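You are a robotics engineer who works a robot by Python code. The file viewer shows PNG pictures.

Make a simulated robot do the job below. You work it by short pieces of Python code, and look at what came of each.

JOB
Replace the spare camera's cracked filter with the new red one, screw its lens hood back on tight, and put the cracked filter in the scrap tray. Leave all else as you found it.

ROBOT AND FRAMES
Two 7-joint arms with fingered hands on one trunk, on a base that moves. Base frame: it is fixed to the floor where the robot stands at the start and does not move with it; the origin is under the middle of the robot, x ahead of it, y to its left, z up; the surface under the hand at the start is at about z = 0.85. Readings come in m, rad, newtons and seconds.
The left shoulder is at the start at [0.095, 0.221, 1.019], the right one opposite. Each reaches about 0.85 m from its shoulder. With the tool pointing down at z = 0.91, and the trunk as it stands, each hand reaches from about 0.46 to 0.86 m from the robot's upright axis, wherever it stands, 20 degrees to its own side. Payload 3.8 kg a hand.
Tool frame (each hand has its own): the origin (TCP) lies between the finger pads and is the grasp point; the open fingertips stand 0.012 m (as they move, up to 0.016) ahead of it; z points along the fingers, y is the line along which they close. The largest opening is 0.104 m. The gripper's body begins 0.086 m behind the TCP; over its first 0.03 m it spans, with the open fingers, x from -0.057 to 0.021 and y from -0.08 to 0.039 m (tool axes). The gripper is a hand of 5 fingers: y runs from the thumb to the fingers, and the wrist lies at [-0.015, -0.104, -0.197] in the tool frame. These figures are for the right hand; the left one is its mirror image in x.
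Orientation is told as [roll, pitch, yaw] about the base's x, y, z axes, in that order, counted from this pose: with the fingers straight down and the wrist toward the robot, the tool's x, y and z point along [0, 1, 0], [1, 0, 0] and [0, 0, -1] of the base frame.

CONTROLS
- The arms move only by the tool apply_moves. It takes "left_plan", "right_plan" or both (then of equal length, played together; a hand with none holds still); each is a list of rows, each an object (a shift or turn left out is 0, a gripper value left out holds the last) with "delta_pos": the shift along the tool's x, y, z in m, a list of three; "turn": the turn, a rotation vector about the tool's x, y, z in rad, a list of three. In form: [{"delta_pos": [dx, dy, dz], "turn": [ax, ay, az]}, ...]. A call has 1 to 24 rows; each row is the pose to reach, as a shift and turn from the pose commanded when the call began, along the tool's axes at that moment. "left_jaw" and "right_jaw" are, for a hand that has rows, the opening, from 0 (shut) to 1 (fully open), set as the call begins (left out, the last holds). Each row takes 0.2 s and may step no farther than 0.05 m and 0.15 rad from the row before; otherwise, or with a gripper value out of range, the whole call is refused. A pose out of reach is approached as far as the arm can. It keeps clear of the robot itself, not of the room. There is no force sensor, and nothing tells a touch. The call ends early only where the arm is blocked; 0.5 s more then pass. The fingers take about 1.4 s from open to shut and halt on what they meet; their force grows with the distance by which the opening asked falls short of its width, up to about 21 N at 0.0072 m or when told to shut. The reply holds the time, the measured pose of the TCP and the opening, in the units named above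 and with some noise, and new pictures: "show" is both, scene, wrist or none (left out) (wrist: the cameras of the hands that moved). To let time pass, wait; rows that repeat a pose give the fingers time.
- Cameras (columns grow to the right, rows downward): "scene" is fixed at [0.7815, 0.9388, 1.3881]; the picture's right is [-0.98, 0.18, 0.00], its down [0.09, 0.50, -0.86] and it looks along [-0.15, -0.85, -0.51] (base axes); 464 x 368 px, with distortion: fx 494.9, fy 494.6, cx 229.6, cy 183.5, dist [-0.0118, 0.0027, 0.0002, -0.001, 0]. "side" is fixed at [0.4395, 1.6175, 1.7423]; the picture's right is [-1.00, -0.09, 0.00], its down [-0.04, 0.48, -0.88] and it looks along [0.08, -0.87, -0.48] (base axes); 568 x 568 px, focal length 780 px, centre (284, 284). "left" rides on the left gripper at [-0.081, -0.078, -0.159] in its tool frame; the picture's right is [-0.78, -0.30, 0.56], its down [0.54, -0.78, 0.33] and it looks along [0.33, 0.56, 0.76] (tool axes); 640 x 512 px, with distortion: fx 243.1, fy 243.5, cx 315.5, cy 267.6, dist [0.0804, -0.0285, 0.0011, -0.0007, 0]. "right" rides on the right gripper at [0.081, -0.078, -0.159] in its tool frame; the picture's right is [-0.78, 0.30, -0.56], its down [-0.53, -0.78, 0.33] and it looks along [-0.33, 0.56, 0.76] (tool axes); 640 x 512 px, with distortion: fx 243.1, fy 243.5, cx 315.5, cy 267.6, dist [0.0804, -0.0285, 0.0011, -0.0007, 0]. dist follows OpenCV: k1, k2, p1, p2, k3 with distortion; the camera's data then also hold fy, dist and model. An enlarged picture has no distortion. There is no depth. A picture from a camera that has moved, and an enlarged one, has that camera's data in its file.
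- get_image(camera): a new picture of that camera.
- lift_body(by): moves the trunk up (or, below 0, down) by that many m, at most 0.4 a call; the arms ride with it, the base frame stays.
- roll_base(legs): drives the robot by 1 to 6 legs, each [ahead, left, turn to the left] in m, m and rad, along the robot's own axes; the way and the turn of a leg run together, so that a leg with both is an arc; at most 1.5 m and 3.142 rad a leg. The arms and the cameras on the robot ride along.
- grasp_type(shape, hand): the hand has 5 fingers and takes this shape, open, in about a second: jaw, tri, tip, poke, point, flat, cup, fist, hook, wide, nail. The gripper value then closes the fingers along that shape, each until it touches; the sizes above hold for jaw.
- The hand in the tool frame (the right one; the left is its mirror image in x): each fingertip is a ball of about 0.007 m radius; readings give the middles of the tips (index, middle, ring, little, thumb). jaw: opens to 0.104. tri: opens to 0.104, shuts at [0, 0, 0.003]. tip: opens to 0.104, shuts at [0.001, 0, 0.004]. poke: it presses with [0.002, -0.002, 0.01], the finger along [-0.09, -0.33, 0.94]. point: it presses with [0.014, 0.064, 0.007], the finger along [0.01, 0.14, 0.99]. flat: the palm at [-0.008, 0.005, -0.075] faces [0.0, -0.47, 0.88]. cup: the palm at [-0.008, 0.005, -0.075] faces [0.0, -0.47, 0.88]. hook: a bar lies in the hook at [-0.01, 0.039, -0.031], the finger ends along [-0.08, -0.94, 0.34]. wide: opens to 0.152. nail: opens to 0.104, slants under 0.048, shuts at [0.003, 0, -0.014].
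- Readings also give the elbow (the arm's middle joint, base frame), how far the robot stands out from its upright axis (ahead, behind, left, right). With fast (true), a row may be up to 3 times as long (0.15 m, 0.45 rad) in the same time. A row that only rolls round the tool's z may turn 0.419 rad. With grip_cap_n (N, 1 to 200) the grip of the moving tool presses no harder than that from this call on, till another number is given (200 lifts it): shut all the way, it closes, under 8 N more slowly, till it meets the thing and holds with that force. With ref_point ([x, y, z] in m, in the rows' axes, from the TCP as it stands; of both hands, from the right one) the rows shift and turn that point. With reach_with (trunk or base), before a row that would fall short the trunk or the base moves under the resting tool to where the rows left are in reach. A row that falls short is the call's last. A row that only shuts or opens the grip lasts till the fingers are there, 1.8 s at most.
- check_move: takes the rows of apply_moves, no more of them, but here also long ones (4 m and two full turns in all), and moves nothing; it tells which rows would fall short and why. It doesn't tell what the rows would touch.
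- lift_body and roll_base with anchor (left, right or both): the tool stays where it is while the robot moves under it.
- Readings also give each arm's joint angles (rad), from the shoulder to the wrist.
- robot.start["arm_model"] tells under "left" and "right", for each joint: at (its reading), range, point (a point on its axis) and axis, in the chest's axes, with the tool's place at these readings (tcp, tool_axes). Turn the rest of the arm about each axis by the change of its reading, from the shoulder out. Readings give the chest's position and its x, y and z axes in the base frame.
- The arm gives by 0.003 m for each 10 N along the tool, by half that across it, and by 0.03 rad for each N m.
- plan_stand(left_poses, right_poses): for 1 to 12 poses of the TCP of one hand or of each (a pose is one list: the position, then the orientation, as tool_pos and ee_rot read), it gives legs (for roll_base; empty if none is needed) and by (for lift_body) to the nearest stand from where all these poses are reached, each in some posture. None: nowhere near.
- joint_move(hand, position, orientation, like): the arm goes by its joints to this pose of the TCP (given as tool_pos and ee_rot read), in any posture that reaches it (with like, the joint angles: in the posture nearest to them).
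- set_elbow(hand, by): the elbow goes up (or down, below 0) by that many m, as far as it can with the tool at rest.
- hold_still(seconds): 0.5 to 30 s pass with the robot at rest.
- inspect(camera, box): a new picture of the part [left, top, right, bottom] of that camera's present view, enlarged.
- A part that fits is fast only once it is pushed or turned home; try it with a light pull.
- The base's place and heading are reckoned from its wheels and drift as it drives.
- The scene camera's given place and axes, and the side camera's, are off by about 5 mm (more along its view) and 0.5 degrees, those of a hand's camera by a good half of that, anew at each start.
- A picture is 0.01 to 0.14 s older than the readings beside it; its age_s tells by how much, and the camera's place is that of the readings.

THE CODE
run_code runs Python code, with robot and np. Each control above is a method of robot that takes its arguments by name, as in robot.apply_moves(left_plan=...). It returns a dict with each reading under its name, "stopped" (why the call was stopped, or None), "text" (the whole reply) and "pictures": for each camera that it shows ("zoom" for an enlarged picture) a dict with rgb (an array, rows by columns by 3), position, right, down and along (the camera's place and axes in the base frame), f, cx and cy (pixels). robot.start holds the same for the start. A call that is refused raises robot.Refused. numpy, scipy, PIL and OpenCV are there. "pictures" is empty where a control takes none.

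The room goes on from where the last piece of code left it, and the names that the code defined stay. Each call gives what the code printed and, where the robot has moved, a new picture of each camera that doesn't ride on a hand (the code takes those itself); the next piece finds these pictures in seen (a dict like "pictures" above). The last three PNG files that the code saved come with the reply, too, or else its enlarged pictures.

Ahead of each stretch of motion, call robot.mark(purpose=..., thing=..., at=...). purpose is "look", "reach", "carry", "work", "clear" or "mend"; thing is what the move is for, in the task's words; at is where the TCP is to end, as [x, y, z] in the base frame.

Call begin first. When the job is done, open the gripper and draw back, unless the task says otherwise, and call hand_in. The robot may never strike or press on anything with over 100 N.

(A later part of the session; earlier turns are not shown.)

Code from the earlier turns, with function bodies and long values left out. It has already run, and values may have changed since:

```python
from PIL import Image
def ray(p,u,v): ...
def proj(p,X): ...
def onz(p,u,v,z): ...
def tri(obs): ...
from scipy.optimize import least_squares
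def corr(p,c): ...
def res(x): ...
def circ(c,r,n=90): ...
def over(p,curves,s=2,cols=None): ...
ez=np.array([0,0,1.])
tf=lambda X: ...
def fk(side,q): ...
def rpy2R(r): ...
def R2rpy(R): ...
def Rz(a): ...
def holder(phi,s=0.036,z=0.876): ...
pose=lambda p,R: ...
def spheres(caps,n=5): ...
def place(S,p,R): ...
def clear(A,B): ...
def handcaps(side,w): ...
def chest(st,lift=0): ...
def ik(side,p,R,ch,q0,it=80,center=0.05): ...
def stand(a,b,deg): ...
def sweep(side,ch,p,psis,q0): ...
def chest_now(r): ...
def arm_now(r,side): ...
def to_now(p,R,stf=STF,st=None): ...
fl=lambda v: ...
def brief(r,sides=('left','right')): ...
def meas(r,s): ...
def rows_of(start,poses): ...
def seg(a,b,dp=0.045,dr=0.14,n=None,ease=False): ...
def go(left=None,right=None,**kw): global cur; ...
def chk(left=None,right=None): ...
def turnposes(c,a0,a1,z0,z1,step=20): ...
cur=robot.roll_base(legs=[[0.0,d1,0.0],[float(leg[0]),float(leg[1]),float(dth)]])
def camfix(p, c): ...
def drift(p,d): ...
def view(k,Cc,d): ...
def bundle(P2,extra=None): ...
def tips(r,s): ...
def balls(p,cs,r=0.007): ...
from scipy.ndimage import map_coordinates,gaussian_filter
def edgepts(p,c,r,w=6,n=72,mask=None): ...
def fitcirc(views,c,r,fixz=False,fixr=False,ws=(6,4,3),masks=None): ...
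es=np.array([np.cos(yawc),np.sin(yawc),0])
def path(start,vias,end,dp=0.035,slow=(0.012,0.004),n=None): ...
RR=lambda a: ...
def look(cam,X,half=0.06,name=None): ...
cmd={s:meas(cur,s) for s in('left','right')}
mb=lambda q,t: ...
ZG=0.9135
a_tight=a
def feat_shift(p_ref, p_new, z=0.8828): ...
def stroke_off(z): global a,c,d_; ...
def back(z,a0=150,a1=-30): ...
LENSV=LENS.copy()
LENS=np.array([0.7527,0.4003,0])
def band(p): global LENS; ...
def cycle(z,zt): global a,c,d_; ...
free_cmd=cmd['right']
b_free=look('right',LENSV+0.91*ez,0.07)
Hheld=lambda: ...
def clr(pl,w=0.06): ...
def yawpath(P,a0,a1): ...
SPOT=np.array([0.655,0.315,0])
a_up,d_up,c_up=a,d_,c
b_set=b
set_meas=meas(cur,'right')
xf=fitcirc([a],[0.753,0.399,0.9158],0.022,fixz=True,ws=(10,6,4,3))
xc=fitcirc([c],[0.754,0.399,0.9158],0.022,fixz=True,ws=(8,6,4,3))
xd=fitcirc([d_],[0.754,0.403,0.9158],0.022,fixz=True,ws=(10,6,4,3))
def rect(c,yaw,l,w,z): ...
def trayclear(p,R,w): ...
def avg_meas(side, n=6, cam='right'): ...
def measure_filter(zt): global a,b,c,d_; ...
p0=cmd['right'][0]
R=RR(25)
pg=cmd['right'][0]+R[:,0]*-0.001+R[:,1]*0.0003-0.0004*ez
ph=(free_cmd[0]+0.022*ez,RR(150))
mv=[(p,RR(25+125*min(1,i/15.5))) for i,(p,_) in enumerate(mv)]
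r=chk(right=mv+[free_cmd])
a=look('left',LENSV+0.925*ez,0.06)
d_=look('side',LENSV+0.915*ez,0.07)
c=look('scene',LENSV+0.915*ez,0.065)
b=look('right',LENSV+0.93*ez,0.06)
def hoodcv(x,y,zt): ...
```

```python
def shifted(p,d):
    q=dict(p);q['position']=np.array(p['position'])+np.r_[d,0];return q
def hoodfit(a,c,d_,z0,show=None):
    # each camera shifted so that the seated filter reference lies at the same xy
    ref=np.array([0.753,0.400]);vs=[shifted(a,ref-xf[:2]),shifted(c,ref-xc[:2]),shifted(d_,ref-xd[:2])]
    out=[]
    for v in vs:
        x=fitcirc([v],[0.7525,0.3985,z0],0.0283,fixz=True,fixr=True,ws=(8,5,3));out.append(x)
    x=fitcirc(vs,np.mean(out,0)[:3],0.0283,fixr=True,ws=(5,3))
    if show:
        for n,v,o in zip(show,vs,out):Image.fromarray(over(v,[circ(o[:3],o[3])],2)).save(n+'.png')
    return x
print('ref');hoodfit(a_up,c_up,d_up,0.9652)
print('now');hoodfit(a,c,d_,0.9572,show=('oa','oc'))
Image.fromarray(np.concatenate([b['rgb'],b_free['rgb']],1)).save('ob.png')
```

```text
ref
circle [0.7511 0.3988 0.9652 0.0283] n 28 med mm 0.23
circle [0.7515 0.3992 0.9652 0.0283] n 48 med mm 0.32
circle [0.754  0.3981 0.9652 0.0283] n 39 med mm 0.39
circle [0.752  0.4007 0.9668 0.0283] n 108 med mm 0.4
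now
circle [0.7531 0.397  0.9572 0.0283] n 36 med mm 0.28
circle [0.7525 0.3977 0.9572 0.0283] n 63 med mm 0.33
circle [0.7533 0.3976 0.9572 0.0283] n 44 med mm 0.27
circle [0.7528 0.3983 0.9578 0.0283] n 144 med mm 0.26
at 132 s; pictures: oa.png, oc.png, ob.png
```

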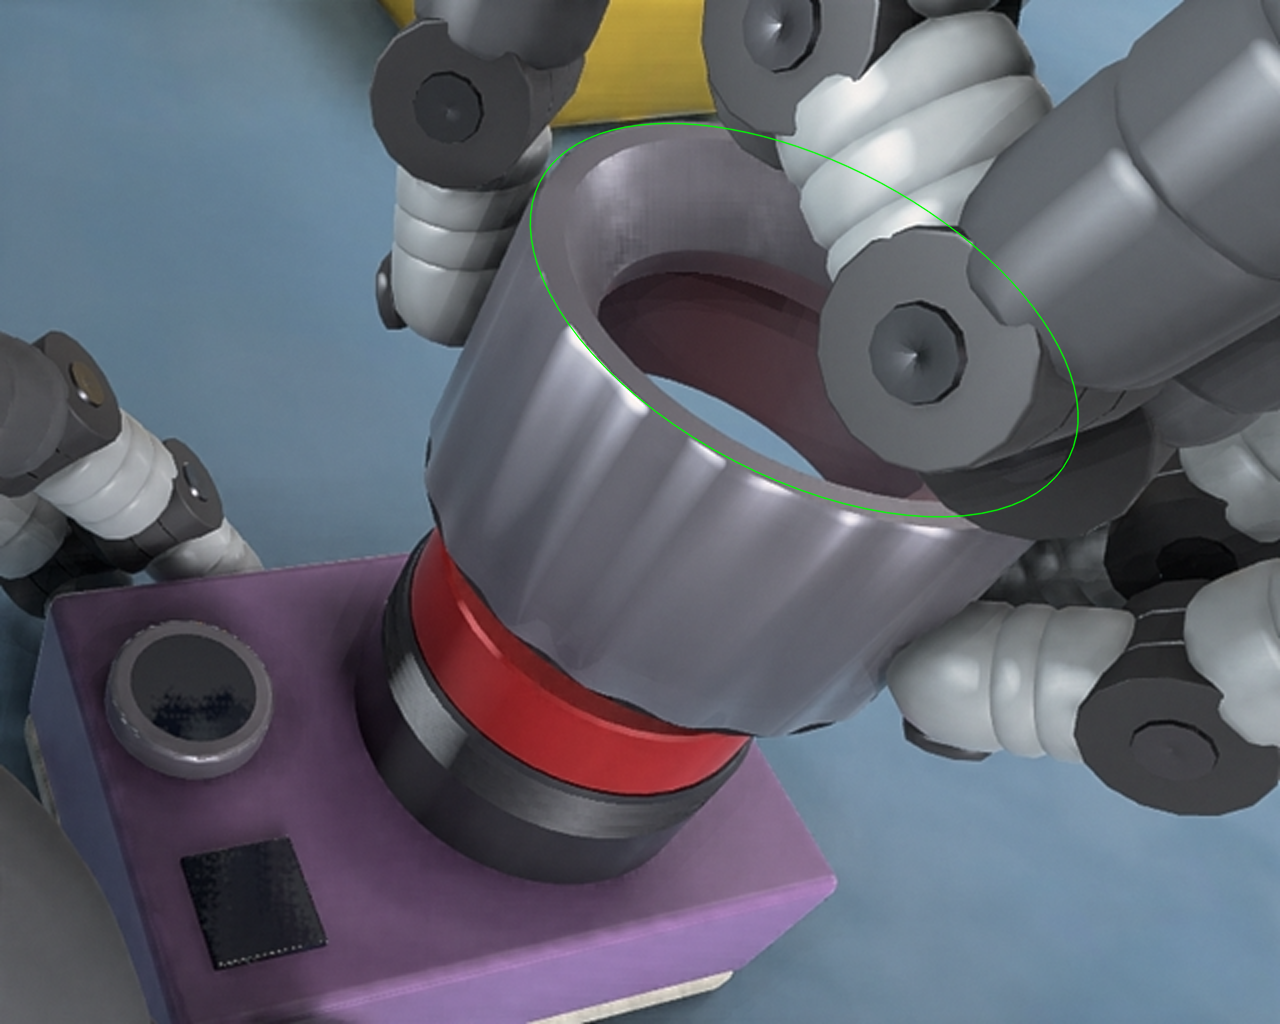

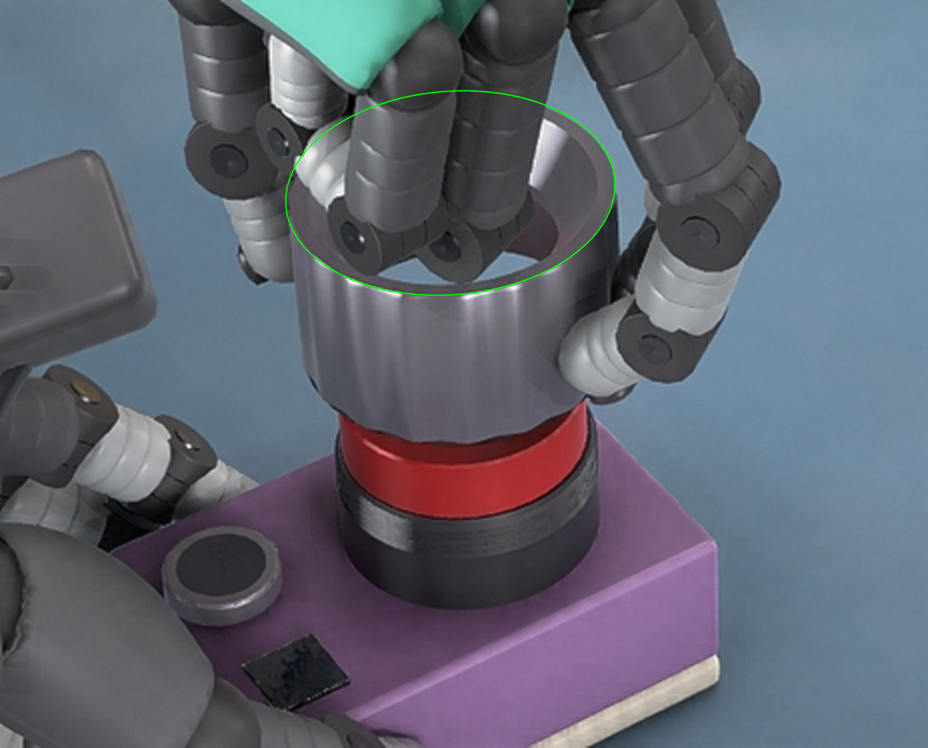

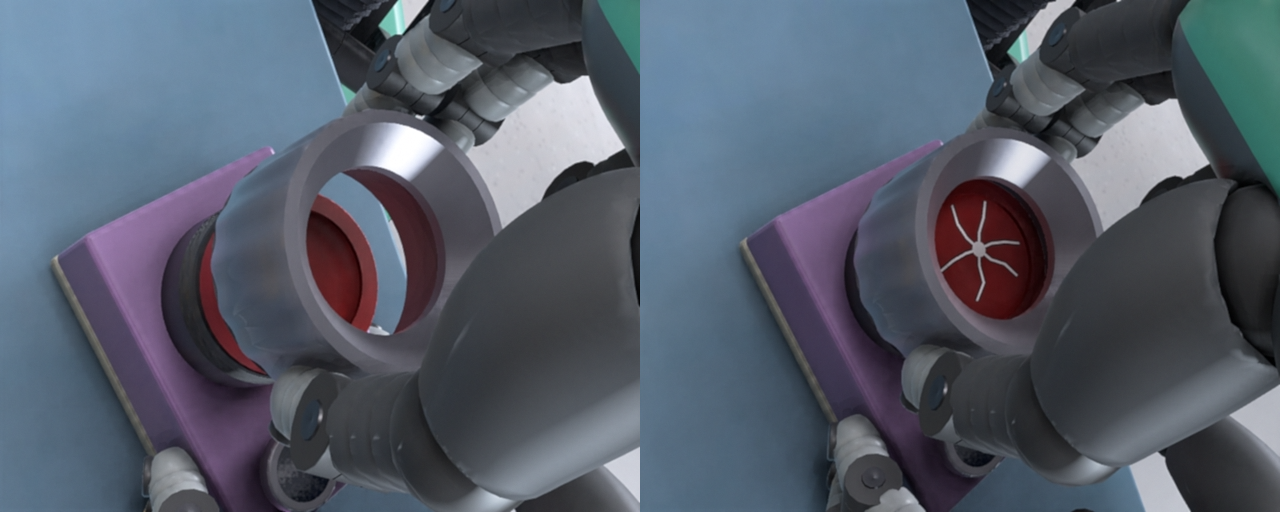

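```python
# hood rim in the right camera, from picked edge points
def circ_from(p,px,z,r=None):
    Q=np.array([onz(p,u,v,z) for u,v in px])[:,:2]
    s=least_squares(lambda x:np.r_[np.linalg.norm(Q-x[:2],axis=1)-x[2],0 if r is None else (x[2]-r)*100],np.r_[Q.mean(0),0.025]);return np.r_[s.x[:2],z,s.x[2]]
h0=circ_from(b,[(284,235),(300,160),(375,109),(440,135),(485,190),(300,305),(345,355)],0.9572,0.0283)
hR=fitcirc([b],h0[:3],0.0283,fixz=True,fixr=True,ws=(4,3))
hRi=fitcirc([b],hR[:3],0.0253,fixz=True,ws=(4,3))
f0=circ_from(b,[(325,196),(350,212),(370,245),(377,280),(374,310),(365,329)],0.9158,0.0222)
fR=fitcirc([b],f0[:3],0.0222,fixz=True,fixr=True,ws=(3,2),masks=[lambda q,t:q[0]>322 and 195<q[1]<328])
b0=circ_from(b,[(162,290),(166,258),(180,235),(168,330),(190,365)],0.883,0.0233)
bR=fitcirc([b],b0[:3],0.0233,fixz=True,fixr=True,ws=(3,2),masks=[lambda q,t:q[0]<195])
Image.fromarray(over(b,[circ(x[:3],x[3]) for x in(hR,fR,bR)],2)).save('ob.png')
print('hood - filter in right cam',(hR-fR)[:2]*1000,'hood - barrel',(hR-bR)[:2]*1000)
rows=[];rhs=[]
for p,app in((a,np.array([0.1,-3.0])),(c,np.array([-0.5,-2.3])),(d_,np.array([0.3,-2.4])),(b,(hR-bR)[:2]*1000)):
    v=hR[:3]-p['position'];k=v[:2]/v[2]
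    rows+=[[1,0,-k[0]],[0,1,-k[1]]];rhs+=list(app)
print('hood offset from the lens axis and height error, mm',np.linalg.lstsq(np.array(rows),np.array(rhs),rcond=None)[0])
```

```text
circle [0.7527 0.4031 0.9572 0.0283] n 43 med mm 0.22
circle [0.7529 0.4034 0.9572 0.0253] n 37 med mm 0.08
circle [0.7543 0.402  0.9158 0.0222] n 21 med mm 0.02
circle [0.7537 0.4015 0.883  0.0233] n 21 med mm 0.04
hood - filter in right cam [-1.5441  1.1329] hood - barrel [-0.9671  1.6514]
hood offset from the lens axis and height error, mm [-0.0079 -0.0989  1.6223]
at 132 s; pictures: ob.png
```

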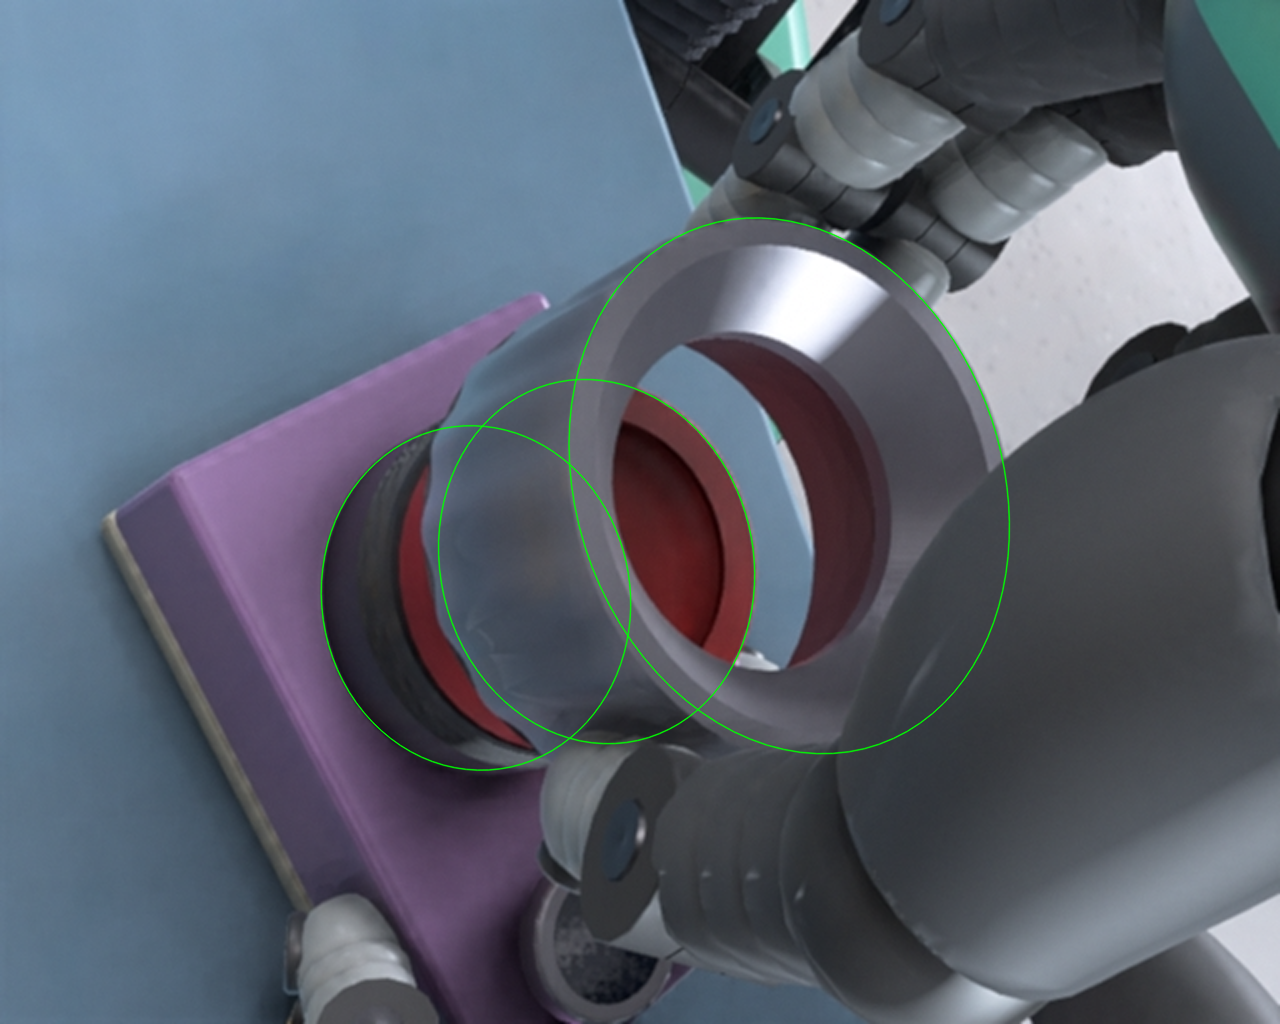

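```python
p0=cmd['right'][0]
go(right=[(p0+np.array([0,0.0001,dz]),RR(150)) for dz in(-0.006,-0.011,-0.016,-0.021,-0.0245,-0.0268)])
print(cur['right_tool_pos'],cur['left_tool_pos'],cur['right_fingertips'])
a=look('left',LENSV+0.9*ez,0.07);d_=look('side',LENSV+0.9*ez,0.08);c=look('scene',LENSV+0.9*ez+0.02*es,0.08)
print('scene',band(c),'side',band(d_))
```

```text
right err mm [ 0.7 -0.6  2.4] rot [-0.003  0.004 -0.012] w 0.0467 q [1.66, 0.031, -1.911, 0.511, 2.136, -1.979, -2.677]
[0.7534, 0.3998, 0.9185] [0.7897, 0.4151, 0.8721] [[0.0073, 0.0308, 0.0041], [-0.0098, 0.0316, 0.0046], [-0.0258, -0.005, -0.0651], [-0.0368, -0.006, -0.07], [-0.0009, -0.0333, 0.0027]]
scene (np.float64(0.8833), np.float64(12.7)) side (np.float64(0.8791), np.float64(18.3))
at 133 s; pictures: scene, side, 385_zoom.png, 387_zoom.png, 389_zoom.png
```

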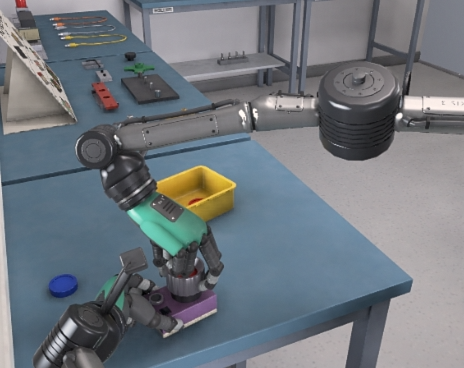

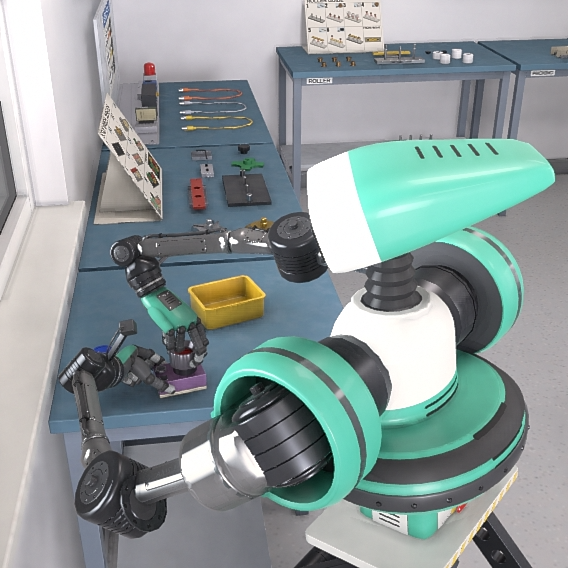

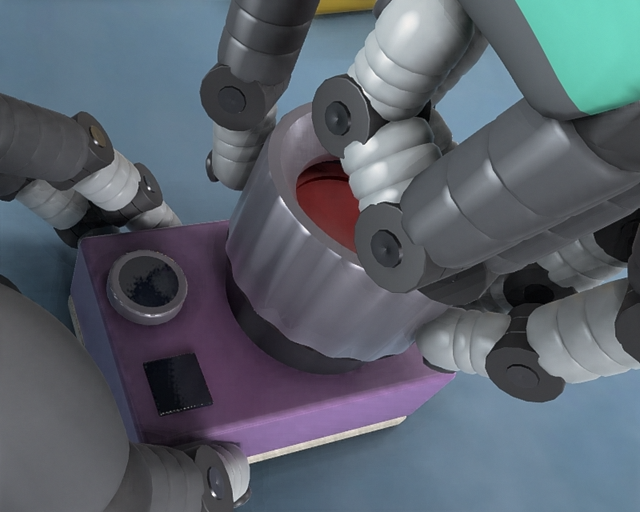

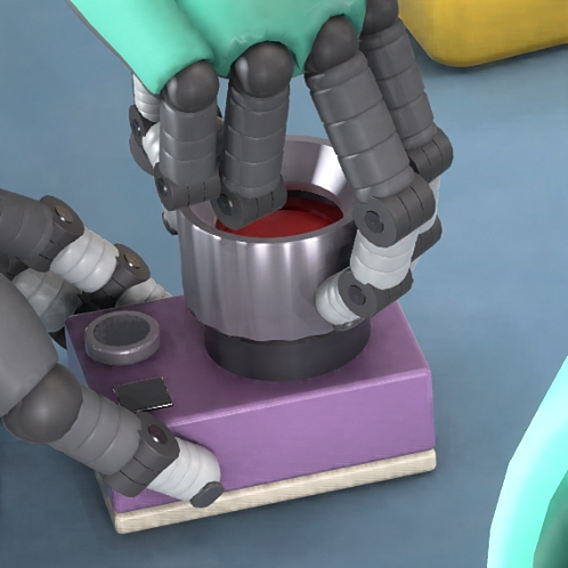

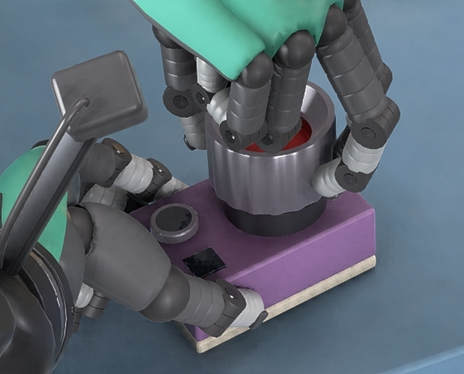

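```python
robot.mark(purpose='work',thing='lens hood',at=fl(LENS+0.9135*ez))
z=cmd['right'][0][2]
go(right=turnposes(LENS,150,-30,z,z-0.0006,step=8.2))
def status(tag=''):
    global a,c,d_
    a=look('left',LENSV+0.9*ez,0.07);d_=look('side',LENSV+0.9*ez,0.08);c=look('scene',LENSV+0.9*ez+0.02*es,0.08)
    print(tag,cur['t'],'R',cur['right_tool_pos'],'L',cur['left_tool_pos'],cur['left_ee_rot'],'scene',np.round(band(c),4),'side',np.round(band(d_),4))
status();print(cur['right_fingertips'])
```

```text
right err mm [ 1.1 -0.9  1.8] rot [-0.004 -0.001 -0.005] w 0.0462 q [1.974, 0.695, -2.098, 1.925, 0.97, -0.995, 1.457]
 137.8 R [0.7538, 0.3994, 0.9173] L [0.7901, 0.4152, 0.8718] [-0.839, 0.0, -1.132] scene [ 0.8825 11.9   ] side [ 0.8785 17.4   ]
[[0.0092, 0.0308, 0.0038], [-0.0098, 0.0316, 0.0046], [-0.0258, -0.005, -0.0651], [-0.0368, -0.006, -0.07], [-0.0009, -0.0333, 0.0027]]
at 138 s; pictures: scene, side, 393_zoom.png, 395_zoom.png, 397_zoom.png
```

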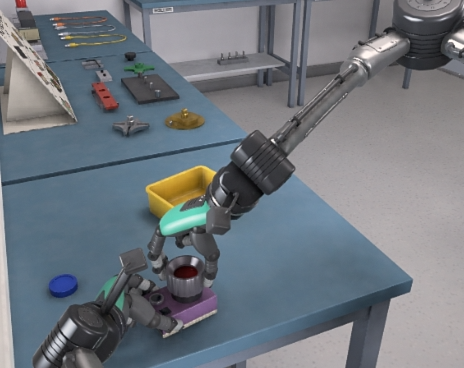

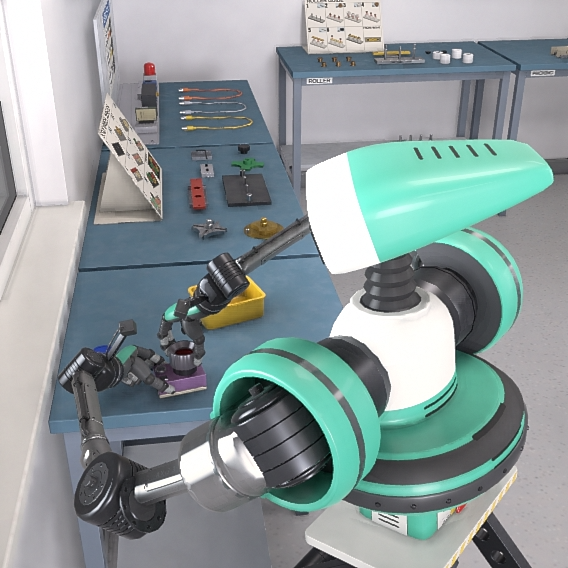

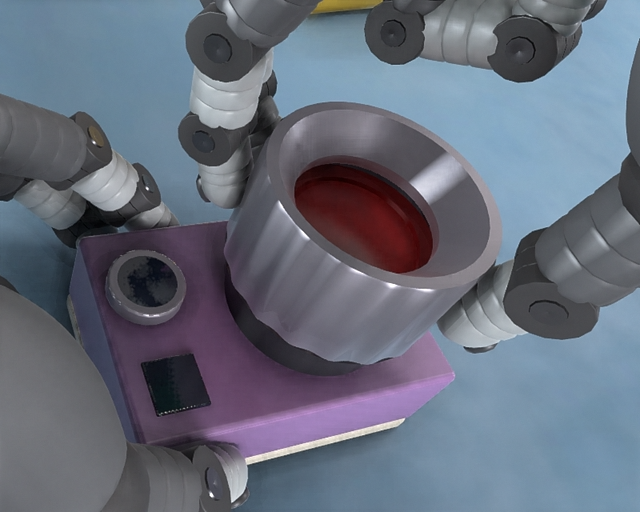

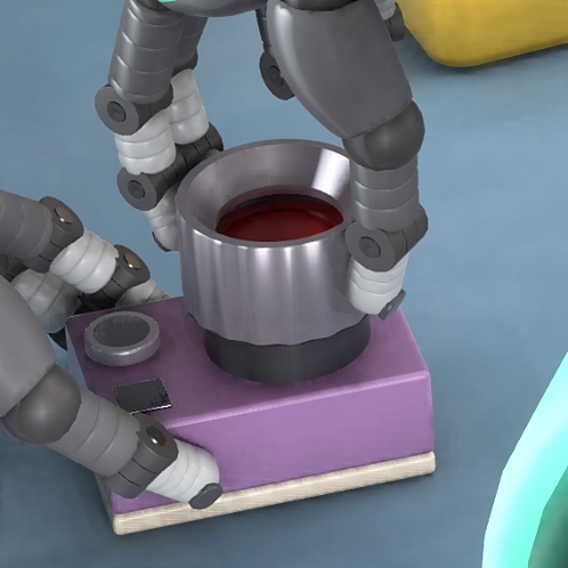

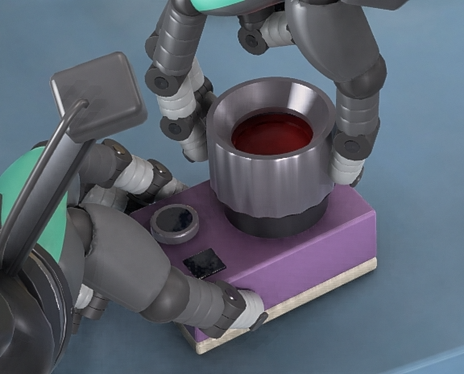

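```python
def stroke_on(z,a_end=-30,a0=150):
    zc=cmd['right'][0][2];ps=np.degrees(R2rpy(cmd['right'][1])[2])
    go(right=[(LENS+zc*ez,RR(ps))]*2+turnposes(LENS,ps,a0,zc,z,step=17),right_jaw=0.72)
    go(right=[(LENS+z*ez,RR(a0))],right_jaw=0.0)
    print(cur['right_fingertips'][:2],cur['right_fingertips'][4])
    go(right=turnposes(LENS,a0,a_end,z,z-0.0011*(a0-a_end)/180,step=8.2))
    status()
LENS=np.array([0.7527,0.4003,0])
stroke_on(ZG+0.0032)
if not cur['stopped'] and band(d_)[1]<17.1: stroke_on(ZG+0.0025)
```

```text
right err mm [-0.8 -0.7  0.4] rot [ 0.004  0.002 -0.002] w 0.0758 q [1.628, 0.058, -1.772, 0.538, 2.011, -2.009, -2.658]
right err mm [-0.7 -1.   0.1] rot [-0.001  0.002 -0.003] w 0.0469 q [1.628, 0.058, -1.773, 0.538, 2.011, -2.007, -2.655]
[[0.0093, 0.0293, 0.0048], [-0.0092, 0.0305, 0.0038]] [0.001, -0.0341, 0.0029]
right err mm [1.8 0.3 1.2] rot [ 0.    0.   -0.01] w 0.0458 q [1.977, 0.689, -2.1, 1.918, 0.981, -0.991, 1.459]
 148.7 R [0.7545, 0.4006, 0.9168] L [0.7881, 0.4165, 0.8721] [-0.837, -0.003, -1.13] scene [ 0.8837 11.1   ] side [ 0.879 16.7  ]
right err mm [0.  0.9 0.7] rot [ 0.002  0.003 -0.006] w 0.0751 q [1.625, 0.056, -1.77, 0.536, 2.011, -2.007, -2.651]
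right err mm [0.1 0.3 0.7] rot [-0.     0.004 -0.011] w 0.0476 q [1.625, 0.054, -1.77, 0.536, 2.009, -2.005, -2.648]
[[0.009, 0.0305, 0.0043], [-0.0087, 0.0308, 0.0033]] [0.0009, -0.0334, 0.0034]
right err mm [ 1.7 -0.4  1.6] rot [ 0.001 -0.005 -0.004] w 0.0459 q [1.991, 0.696, -2.107, 1.932, 0.979, -0.988, 1.463]
 159.5 R [0.7544, 0.3999, 0.9165] L [0.7881, 0.4154, 0.8714] [-0.839, 0.0, -1.134] scene [ 0.8833 10.4   ] side [ 0.8785 15.9   ]
at 159 s; pictures: scene, side, 412_zoom.png, 414_zoom.png, 416_zoom.png
```

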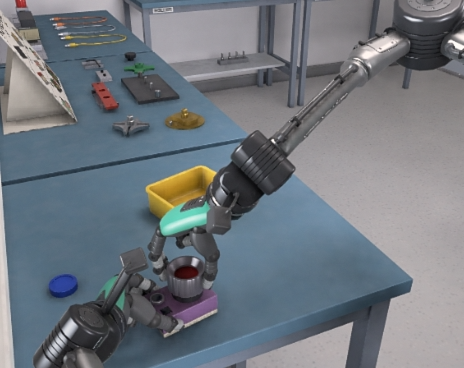

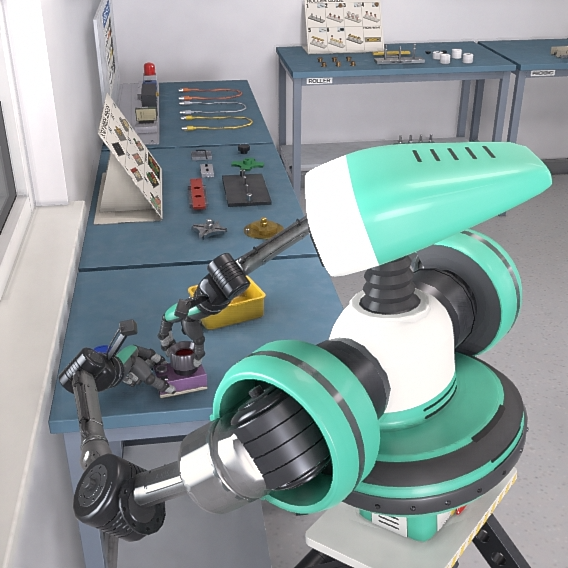

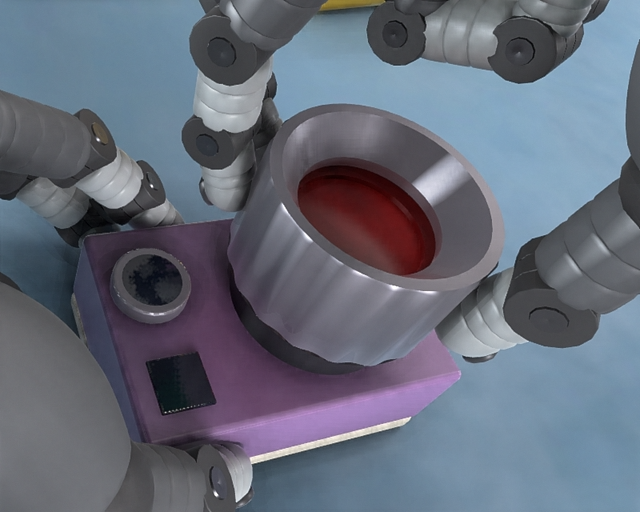

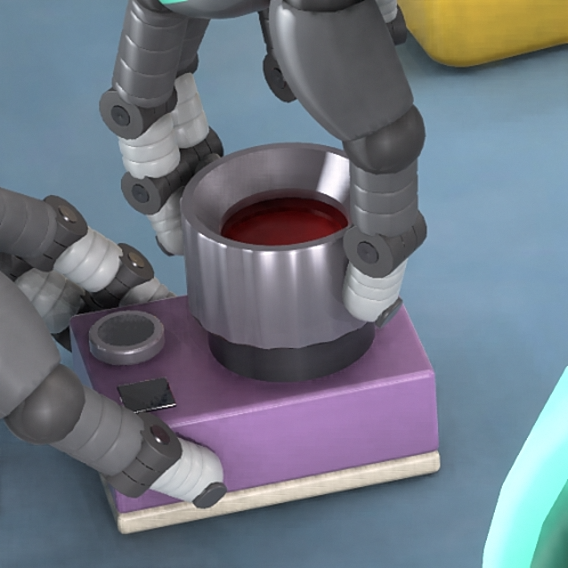

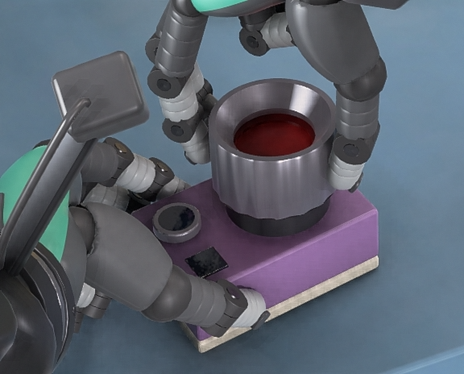

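```python
print(cur['trunk travel left (down, up)'],cur['robot x, y, heading'],cur['chest position'])
stroke_on(ZG+0.0017)
print(cur['trunk travel left (down, up)'],cur['robot x, y, heading'],cur['chest position'])
if not cur['stopped'] and band(d_)[1]<15.6: stroke_on(ZG+0.0010)
print(cur['trunk travel left (down, up)'],cur['robot x, y, heading'],cur['chest position'])
```

```text
[-0.255, 0.201] [0.3587, 0.7711, -0.56] [0.3603, 0.7695, 1.18]
right err mm [1.5 0.3 0. ] rot [-0.002  0.005 -0.004] w 0.077 q [1.644, 0.044, -1.841, 0.524, 2.072, -1.993, -2.665]
right err mm [1.5 0.1 0.2] rot [-0.005  0.004 -0.004] w 0.0464 q [1.642, 0.042, -1.843, 0.522, 2.07, -1.991, -2.667]
[[0.0086, 0.0312, 0.0044], [-0.0089, 0.0309, 0.0037]] [-0.0003, -0.0346, 0.0024]
right err mm [ 2.  -0.2  0.8] rot [-0.001 -0.003 -0.008] w 0.0455 q [1.967, 0.693, -2.098, 1.92, 0.965, -0.991, 1.464]
 170.9 R [0.7547, 0.4001, 0.9149] L [0.7895, 0.4156, 0.8717] [-0.839, -0.001, -1.132] scene [0.8831 9.8   ] side [ 0.8786 15.2   ]
[-0.255, 0.201] [0.3587, 0.7711, -0.56] [0.359, 0.7717, 1.1841]
right err mm [-0.4  0.5  0.5] rot [ 0.004  0.005 -0.01 ] w 0.0762 q [1.628, 0.044, -1.803, 0.517, 2.039, -2.0, -2.662]
right err mm [-0.5  0.4  0.6] rot [-0.001  0.005 -0.014] w 0.0517 q [1.63, 0.044, -1.805, 0.52, 2.037, -1.998, -2.658]
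[[0.0092, 0.0323, 0.0045], [-0.0095, 0.0322, 0.0044]] [0.0002, -0.0351, 0.003]
right err mm [ 1.2 -0.7  0.2] rot [-0.003 -0.001 -0.008] w 0.0457 q [1.958, 0.695, -2.087, 1.922, 0.962, -1.002, 1.459]
 181.6 R [0.7539, 0.3996, 0.9136] L [0.7894, 0.4157, 0.8711] [-0.837, -0.002, -1.131] scene [0.8831 8.9   ] side [ 0.8786 14.5   ]
[-0.255, 0.201] [0.3587, 0.7711, -0.56] [0.358, 0.7704, 1.1826]
at 182 s; pictures: scene, side, 431_zoom.png, 433_zoom.png, 435_zoom.png
```

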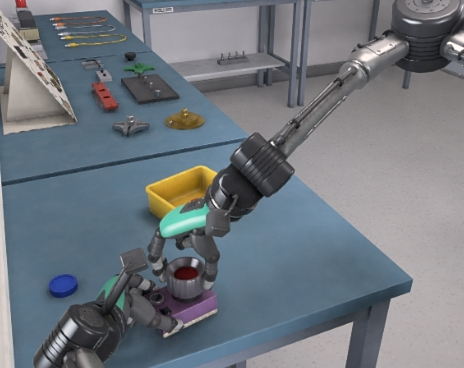

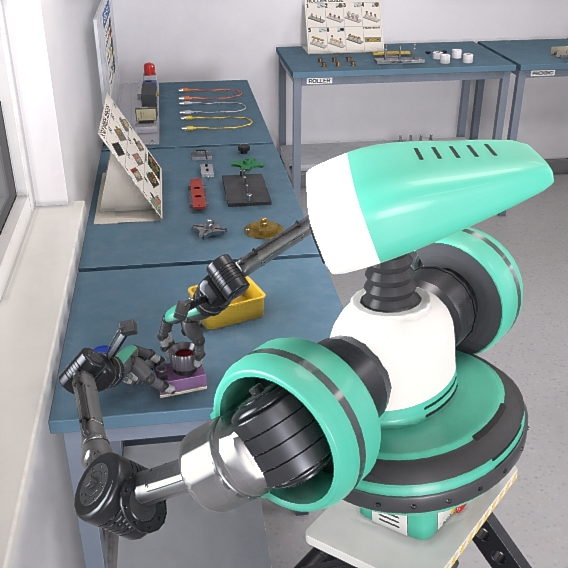

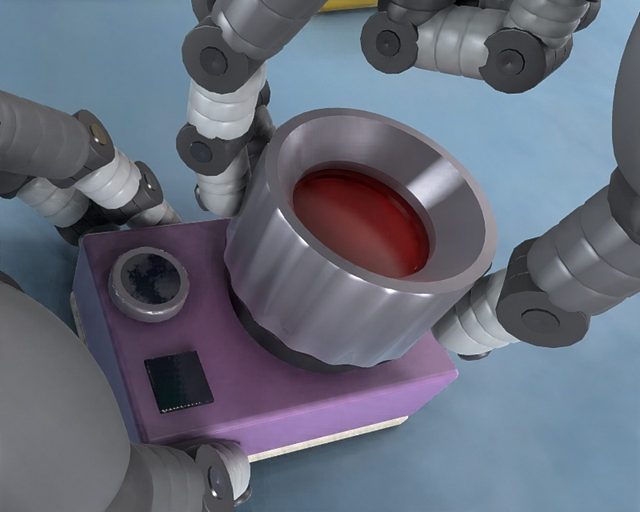

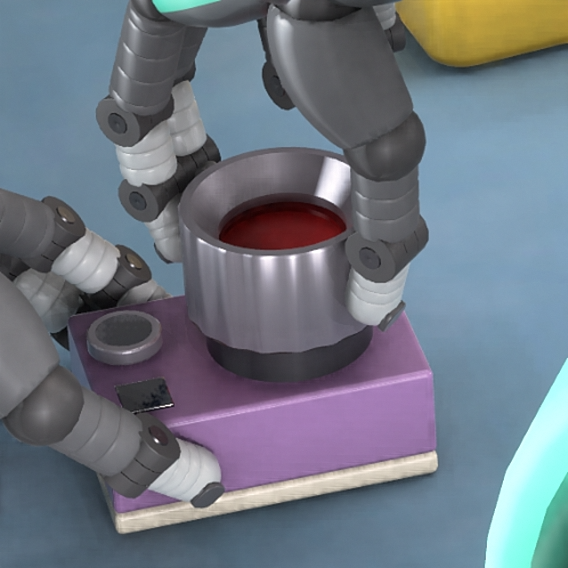

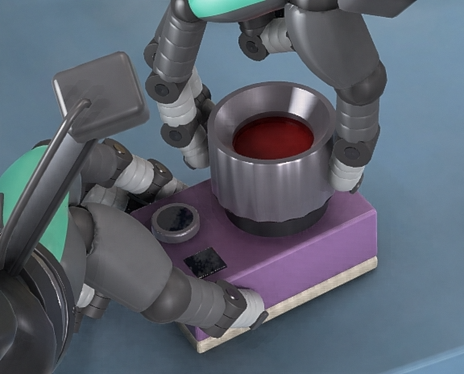

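```python
def unwrap(p,ctr,zs=(0.890,0.915),r=0.0288):
    d=p['position']-ctr;az=np.arctan2(d[1],d[0]);an=az+np.radians(np.arange(-60,60,0.2));zz=np.arange(zs[1],zs[0],-0.0001)
    A_,Z_=np.meshgrid(an,zz);P=np.stack([ctr[0]+r*np.cos(A_),ctr[1]+r*np.sin(A_),Z_],2).reshape(-1,3);q=proj(p,P);g=p['rgb'].astype(np.float32)
    return np.stack([map_coordinates(g[...,k],[q[:,1],q[:,0]],order=1).reshape(A_.shape) for k in range(3)],2).astype(np.uint8)
def flute(p,zt=0.9285):
    x=fitcirc([p],[0.7525,0.3995,zt],0.0286,fixr=True,fixz=True,ws=(7,5,3))
    U=unwrap(p,x[:3],(0.890,0.910));g=gaussian_filter(U.astype(float).mean(2),1.5)
    e=np.argmin(np.gradient(g,axis=0)[110:190],axis=0)[130:430].astype(float);t=np.radians(np.arange(len(e))*0.2)
    e-=np.polyval(np.polyfit(t,e,2),t)
    return U,{n:(round(float(abs((e*np.exp(1j*n*t)).mean())),2),round(float(np.degrees(np.angle((e*np.exp(1j*n*t)).mean()))/n),1)) for n in(16,18,20)}
U0,f0_=flute(a_tight);print('first tight',f0_)
stroke_on(ZG+0.0003,a_end=15)
U1,f1_=flute(a);print(f1_,cur['right_ee_rot'],cur['right_fingertips'],cur['left_fingertips'])
Image.fromarray(np.concatenate([U0,U1],0)).save('fl.png');Image.fromarray(a['rgb']).save('oa.png')
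```

```text
circle [0.7538 0.3989 0.9285 0.0286] n 70 med mm 0.06
first tight {16: (2.63, 3.9), 18: (2.99, 6.8), 20: (2.39, -8.9)}
right err mm [-0.9  0.6  0.3] rot [ 0.006  0.003 -0.008] w 0.0763 q [1.625, 0.052, -1.78, 0.531, 2.019, -2.002, -2.656]
right err mm [-0.6  0.1  0. ] rot [-0.001  0.002 -0.011] w 0.0502 q [1.625, 0.052, -1.78, 0.531, 2.018, -2.0, -2.653]
[[0.0094, 0.0307, 0.0037], [-0.0088, 0.0317, 0.0037]] [0.0003, -0.0337, 0.003]
right err mm [1.  0.2 0.4] rot [ 0.003 -0.003 -0.005] w 0.0453 q [1.972, 0.794, -2.135, 1.78, 1.614, -0.545, 0.15]
 191.3 R [0.7537, 0.4005, 0.9134] L [0.7891, 0.4165, 0.8724] [-0.838, 0.0, -1.131] scene [0.8829 8.3   ] side [ 0.8788 14.1   ]
circle [0.7527 0.3991 0.9285 0.0286] n 53 med mm 0.11
{16: (4.92, 1.3), 18: (3.36, 3.6), 20: (0.66, 2.9)} [0.002, -0.004, 0.257] [[0.0094, 0.0307, 0.0037], [-0.0093, 0.0313, 0.0042], [-0.0251, -0.0038, -0.0668], [-0.0368, -0.0058, -0.0698], [0.0003, -0.0337, 0.003]] [[-0.0092, 0.0339, 0.004], [0.0086, 0.0351, 0.0037], [0.0251, -0.0048, -0.0642], [0.0377, -0.0049, -0.0701], [-0.0006, -0.0368, 0.0027]]
at 191 s; pictures: scene, side, fl.png, oa.png
```

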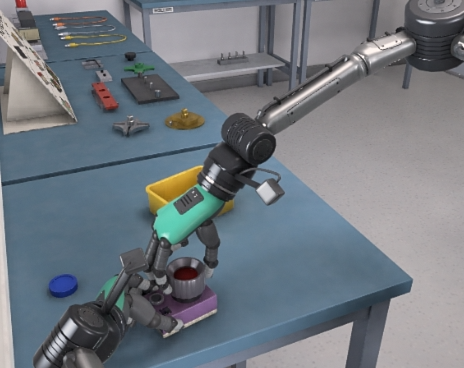

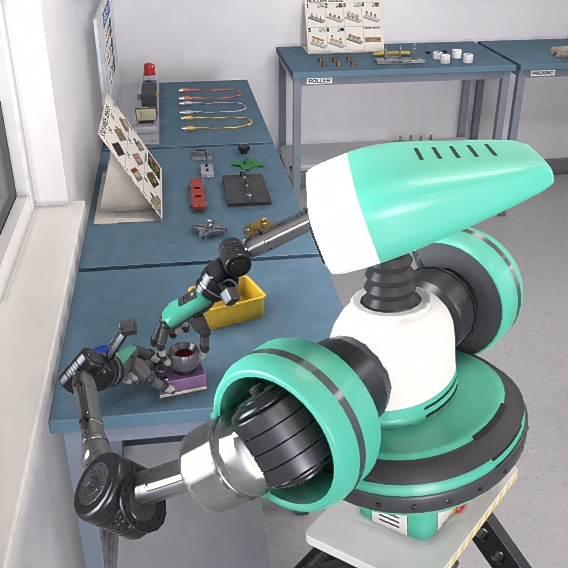

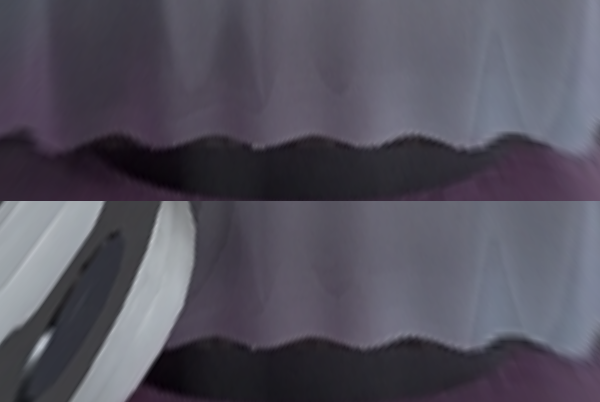

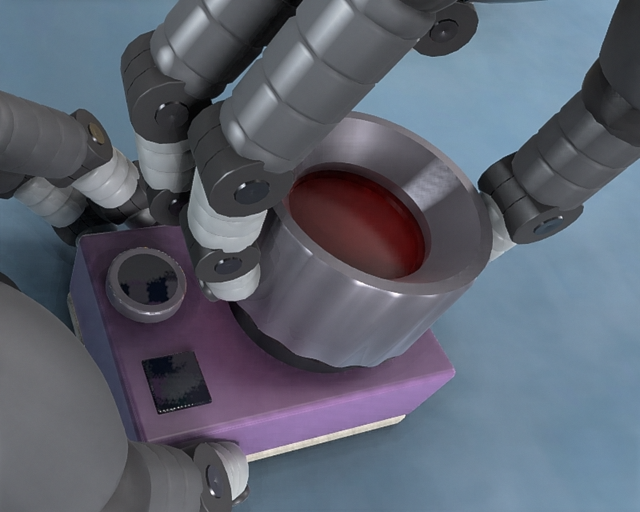

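```python
Us=[U0,U1]
def more(a1,step=6):
    ps=np.degrees(R2rpy(cmd['right'][1])[2]);z=cmd['right'][0][2]
    go(right=turnposes(LENS,ps,a1,z,z-0.0001,step=step));status()
    U,f=flute(a);Us.append(U);print(f,'\n',cur['right_ee_rot'],cur['right_fingertips'],'\n',cur['left_fingertips'])
    Image.fromarray(np.concatenate(Us,0)).save('fl.png');Image.fromarray(a['rgb']).save('oa.png')
more(-15)
```

```text
right err mm [1.1 0.2 0.6] rot [ 0.004 -0.006 -0.003] w 0.0455 q [1.97, 0.759, -2.108, 1.909, 1.035, -0.798, 1.14]
 192.6 R [0.7538, 0.4005, 0.9135] L [0.7889, 0.4163, 0.8724] [-0.838, 0.001, -1.133] scene [0.8832 8.2   ] side [ 0.8788 13.8   ]
circle [0.7524 0.3992 0.9285 0.0286] n 70 med mm 0.12
{16: (2.37, -5.4), 18: (2.89, -1.5), 20: (2.43, 1.6)} 
 [0.005, -0.005, -0.265] [[0.0094, 0.0307, 0.0037], [-0.0093, 0.0313, 0.0042], [-0.0251, -0.0038, -0.0668], [-0.0368, -0.0058, -0.0698], [-0.0011, -0.0345, 0.0032]] 
 [[-0.0089, 0.0352, 0.0038], [0.0086, 0.0351, 0.0037], [0.0251, -0.0048, -0.0642], [0.0377, -0.0049, -0.0701], [-0.0004, -0.0355, 0.0031]]
at 193 s; pictures: scene, side, fl.png, oa.png
```

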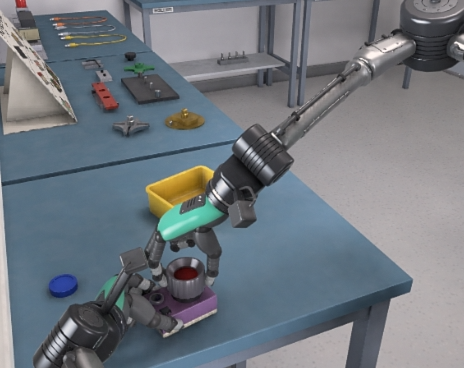

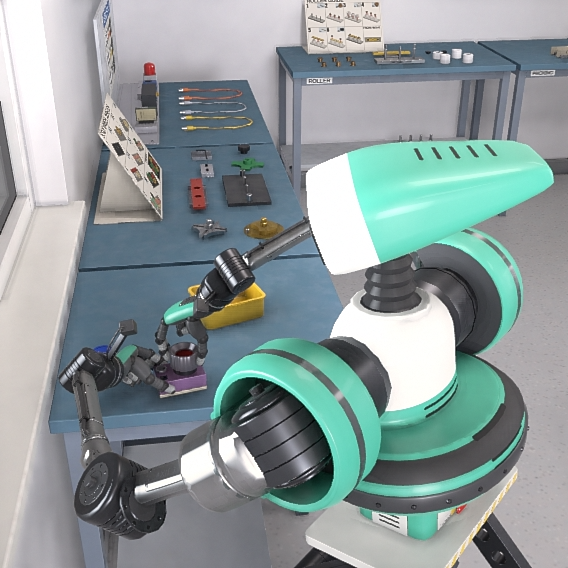

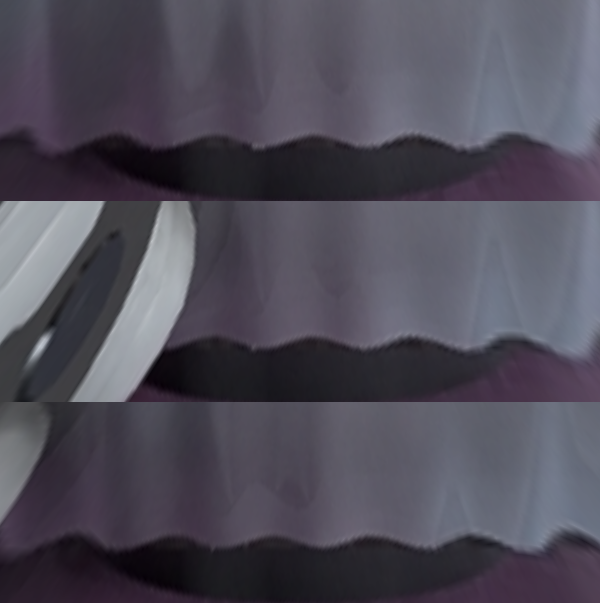

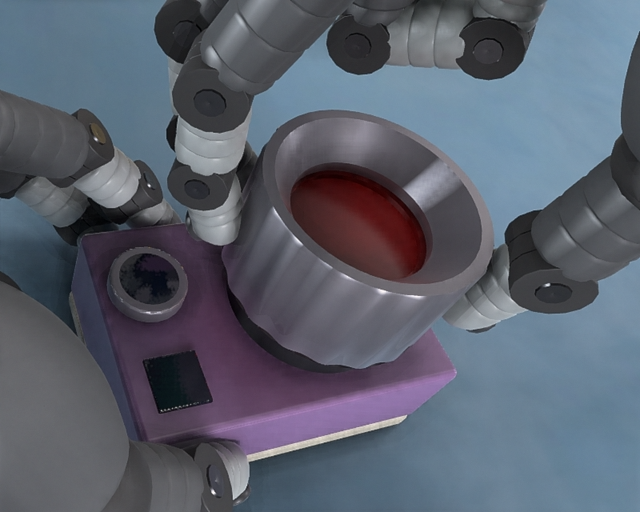

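```python
print(clr([(LENS+0.9135*ez,RR(a_)) for a_ in(-30,-35,-40,-45,-50)],0.05))
more(-40,step=5)
```

```text
[19, 18, 19, 19, 10]
right err mm [1.2 0.3 0.6] rot [ 0.001 -0.002  0.002] w 0.0448 q [1.936, 0.642, -2.07, 1.899, 0.963, -1.115, 1.62]
 194.0 R [0.7539, 0.4006, 0.9134] L [0.789, 0.4151, 0.8717] [-0.838, 0.002, -1.137] scene [0.8831 8.    ] side [ 0.8784 13.7   ]
circle [0.7529 0.3982 0.9285 0.0286] n 68 med mm 0.13
{16: (2.57, -6.5), 18: (3.02, -2.4), 20: (2.48, 0.7)} 
 [0.002, -0.001, -0.696] [[0.0085, 0.0307, 0.0045], [-0.0079, 0.0307, 0.0035], [-0.0251, -0.0038, -0.0668], [-0.0368, -0.0058, -0.0698], [-0.0037, -0.0335, 0.003]] 
 [[-0.0089, 0.0352, 0.0038], [0.0086, 0.0351, 0.0037], [0.0251, -0.0048, -0.0642], [0.0377, -0.0049, -0.0701], [-0.0004, -0.0355, 0.0031]]
at 194 s; pictures: scene, side, fl.png, oa.png
```

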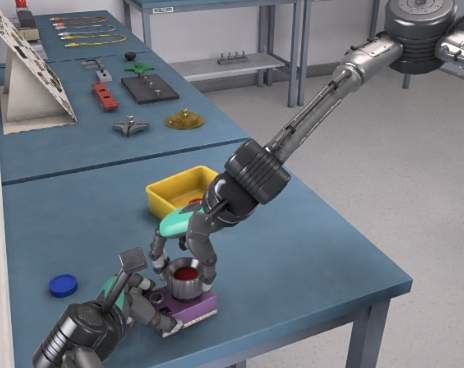

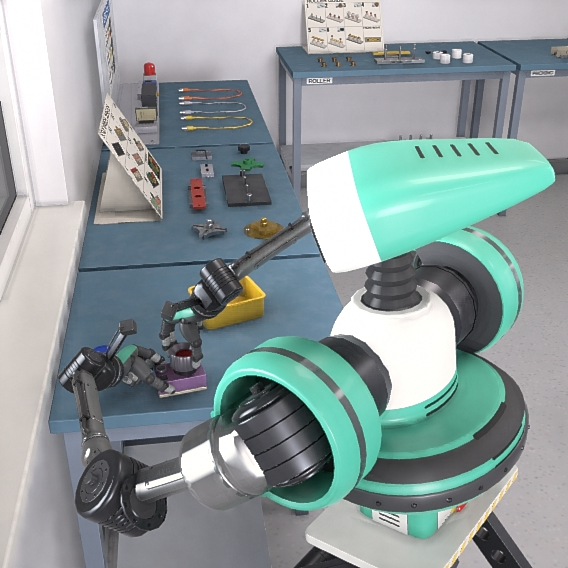

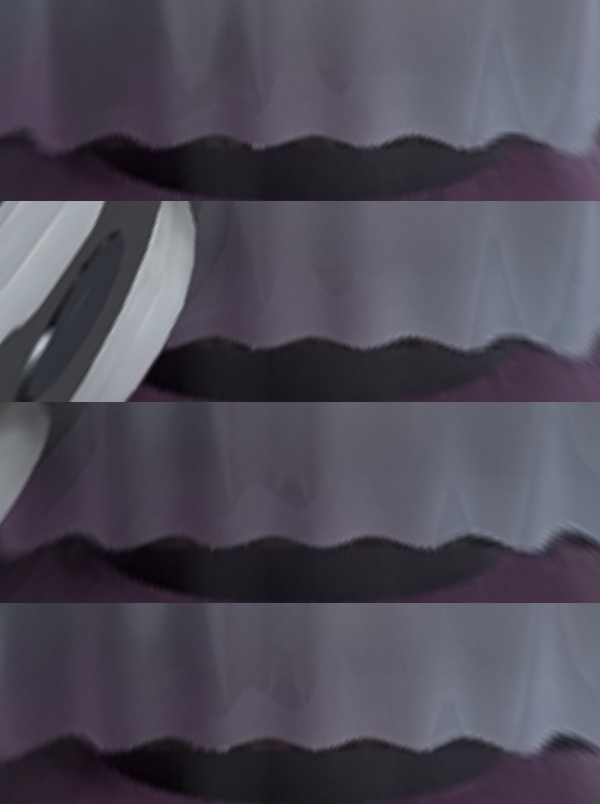

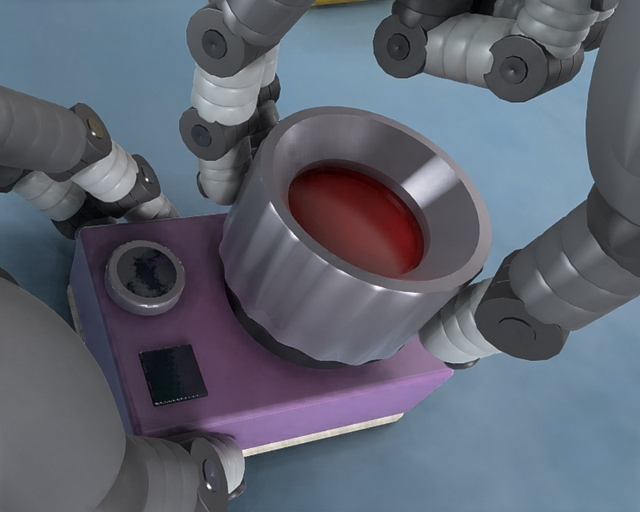

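```python
r=chk(right=turnposes(LENS,-40,-48,0.9128,0.9128,step=4))
if r['text'].startswith('every'):
    Us=Us[-1:];more(-48,step=4)
```

```text
every row is in reach
right fingertips at the last pose, as now bent (base frame): [[0.78, 0.384, 0.909], [0.768, 0.372, 0.909], [0.732, 0.387, 0.979], [0.721, 0.38, 0.983], [0.728, 0.424, 0.91]]
right err mm [ 1.4 -1.2  1. ] rot [ 0.003 -0.004  0.01 ] w 0.0442 q [1.92, 0.607, -2.051, 1.881, 0.97, -1.21, 1.738]
 194.9 R [0.7541, 0.3991, 0.9137] L [0.7886, 0.4152, 0.8721] [-0.836, 0.005, -1.144] scene [0.882 8.1  ] side [ 0.8781 13.4   ]
circle [0.7532 0.4001 0.9285 0.0286] n 44 med mm 0.26
{16: (4.25, -0.6), 18: (4.67, 1.6), 20: (3.42, 2.8)} 
 [0.005, -0.001, -0.828] [[0.0085, 0.0307, 0.0045], [-0.0079, 0.0298, 0.004], [-0.0251, -0.0038, -0.0668], [-0.0368, -0.0058, -0.0698], [-0.0037, -0.0335, 0.003]] 
 [[-0.0089, 0.0352, 0.0038], [0.0088, 0.0348, 0.0047], [0.0251, -0.0048, -0.0642], [0.0377, -0.0049, -0.0701], [0.0009, -0.036, 0.0029]]
at 195 s; pictures: scene, side, fl.png, oa.png
```

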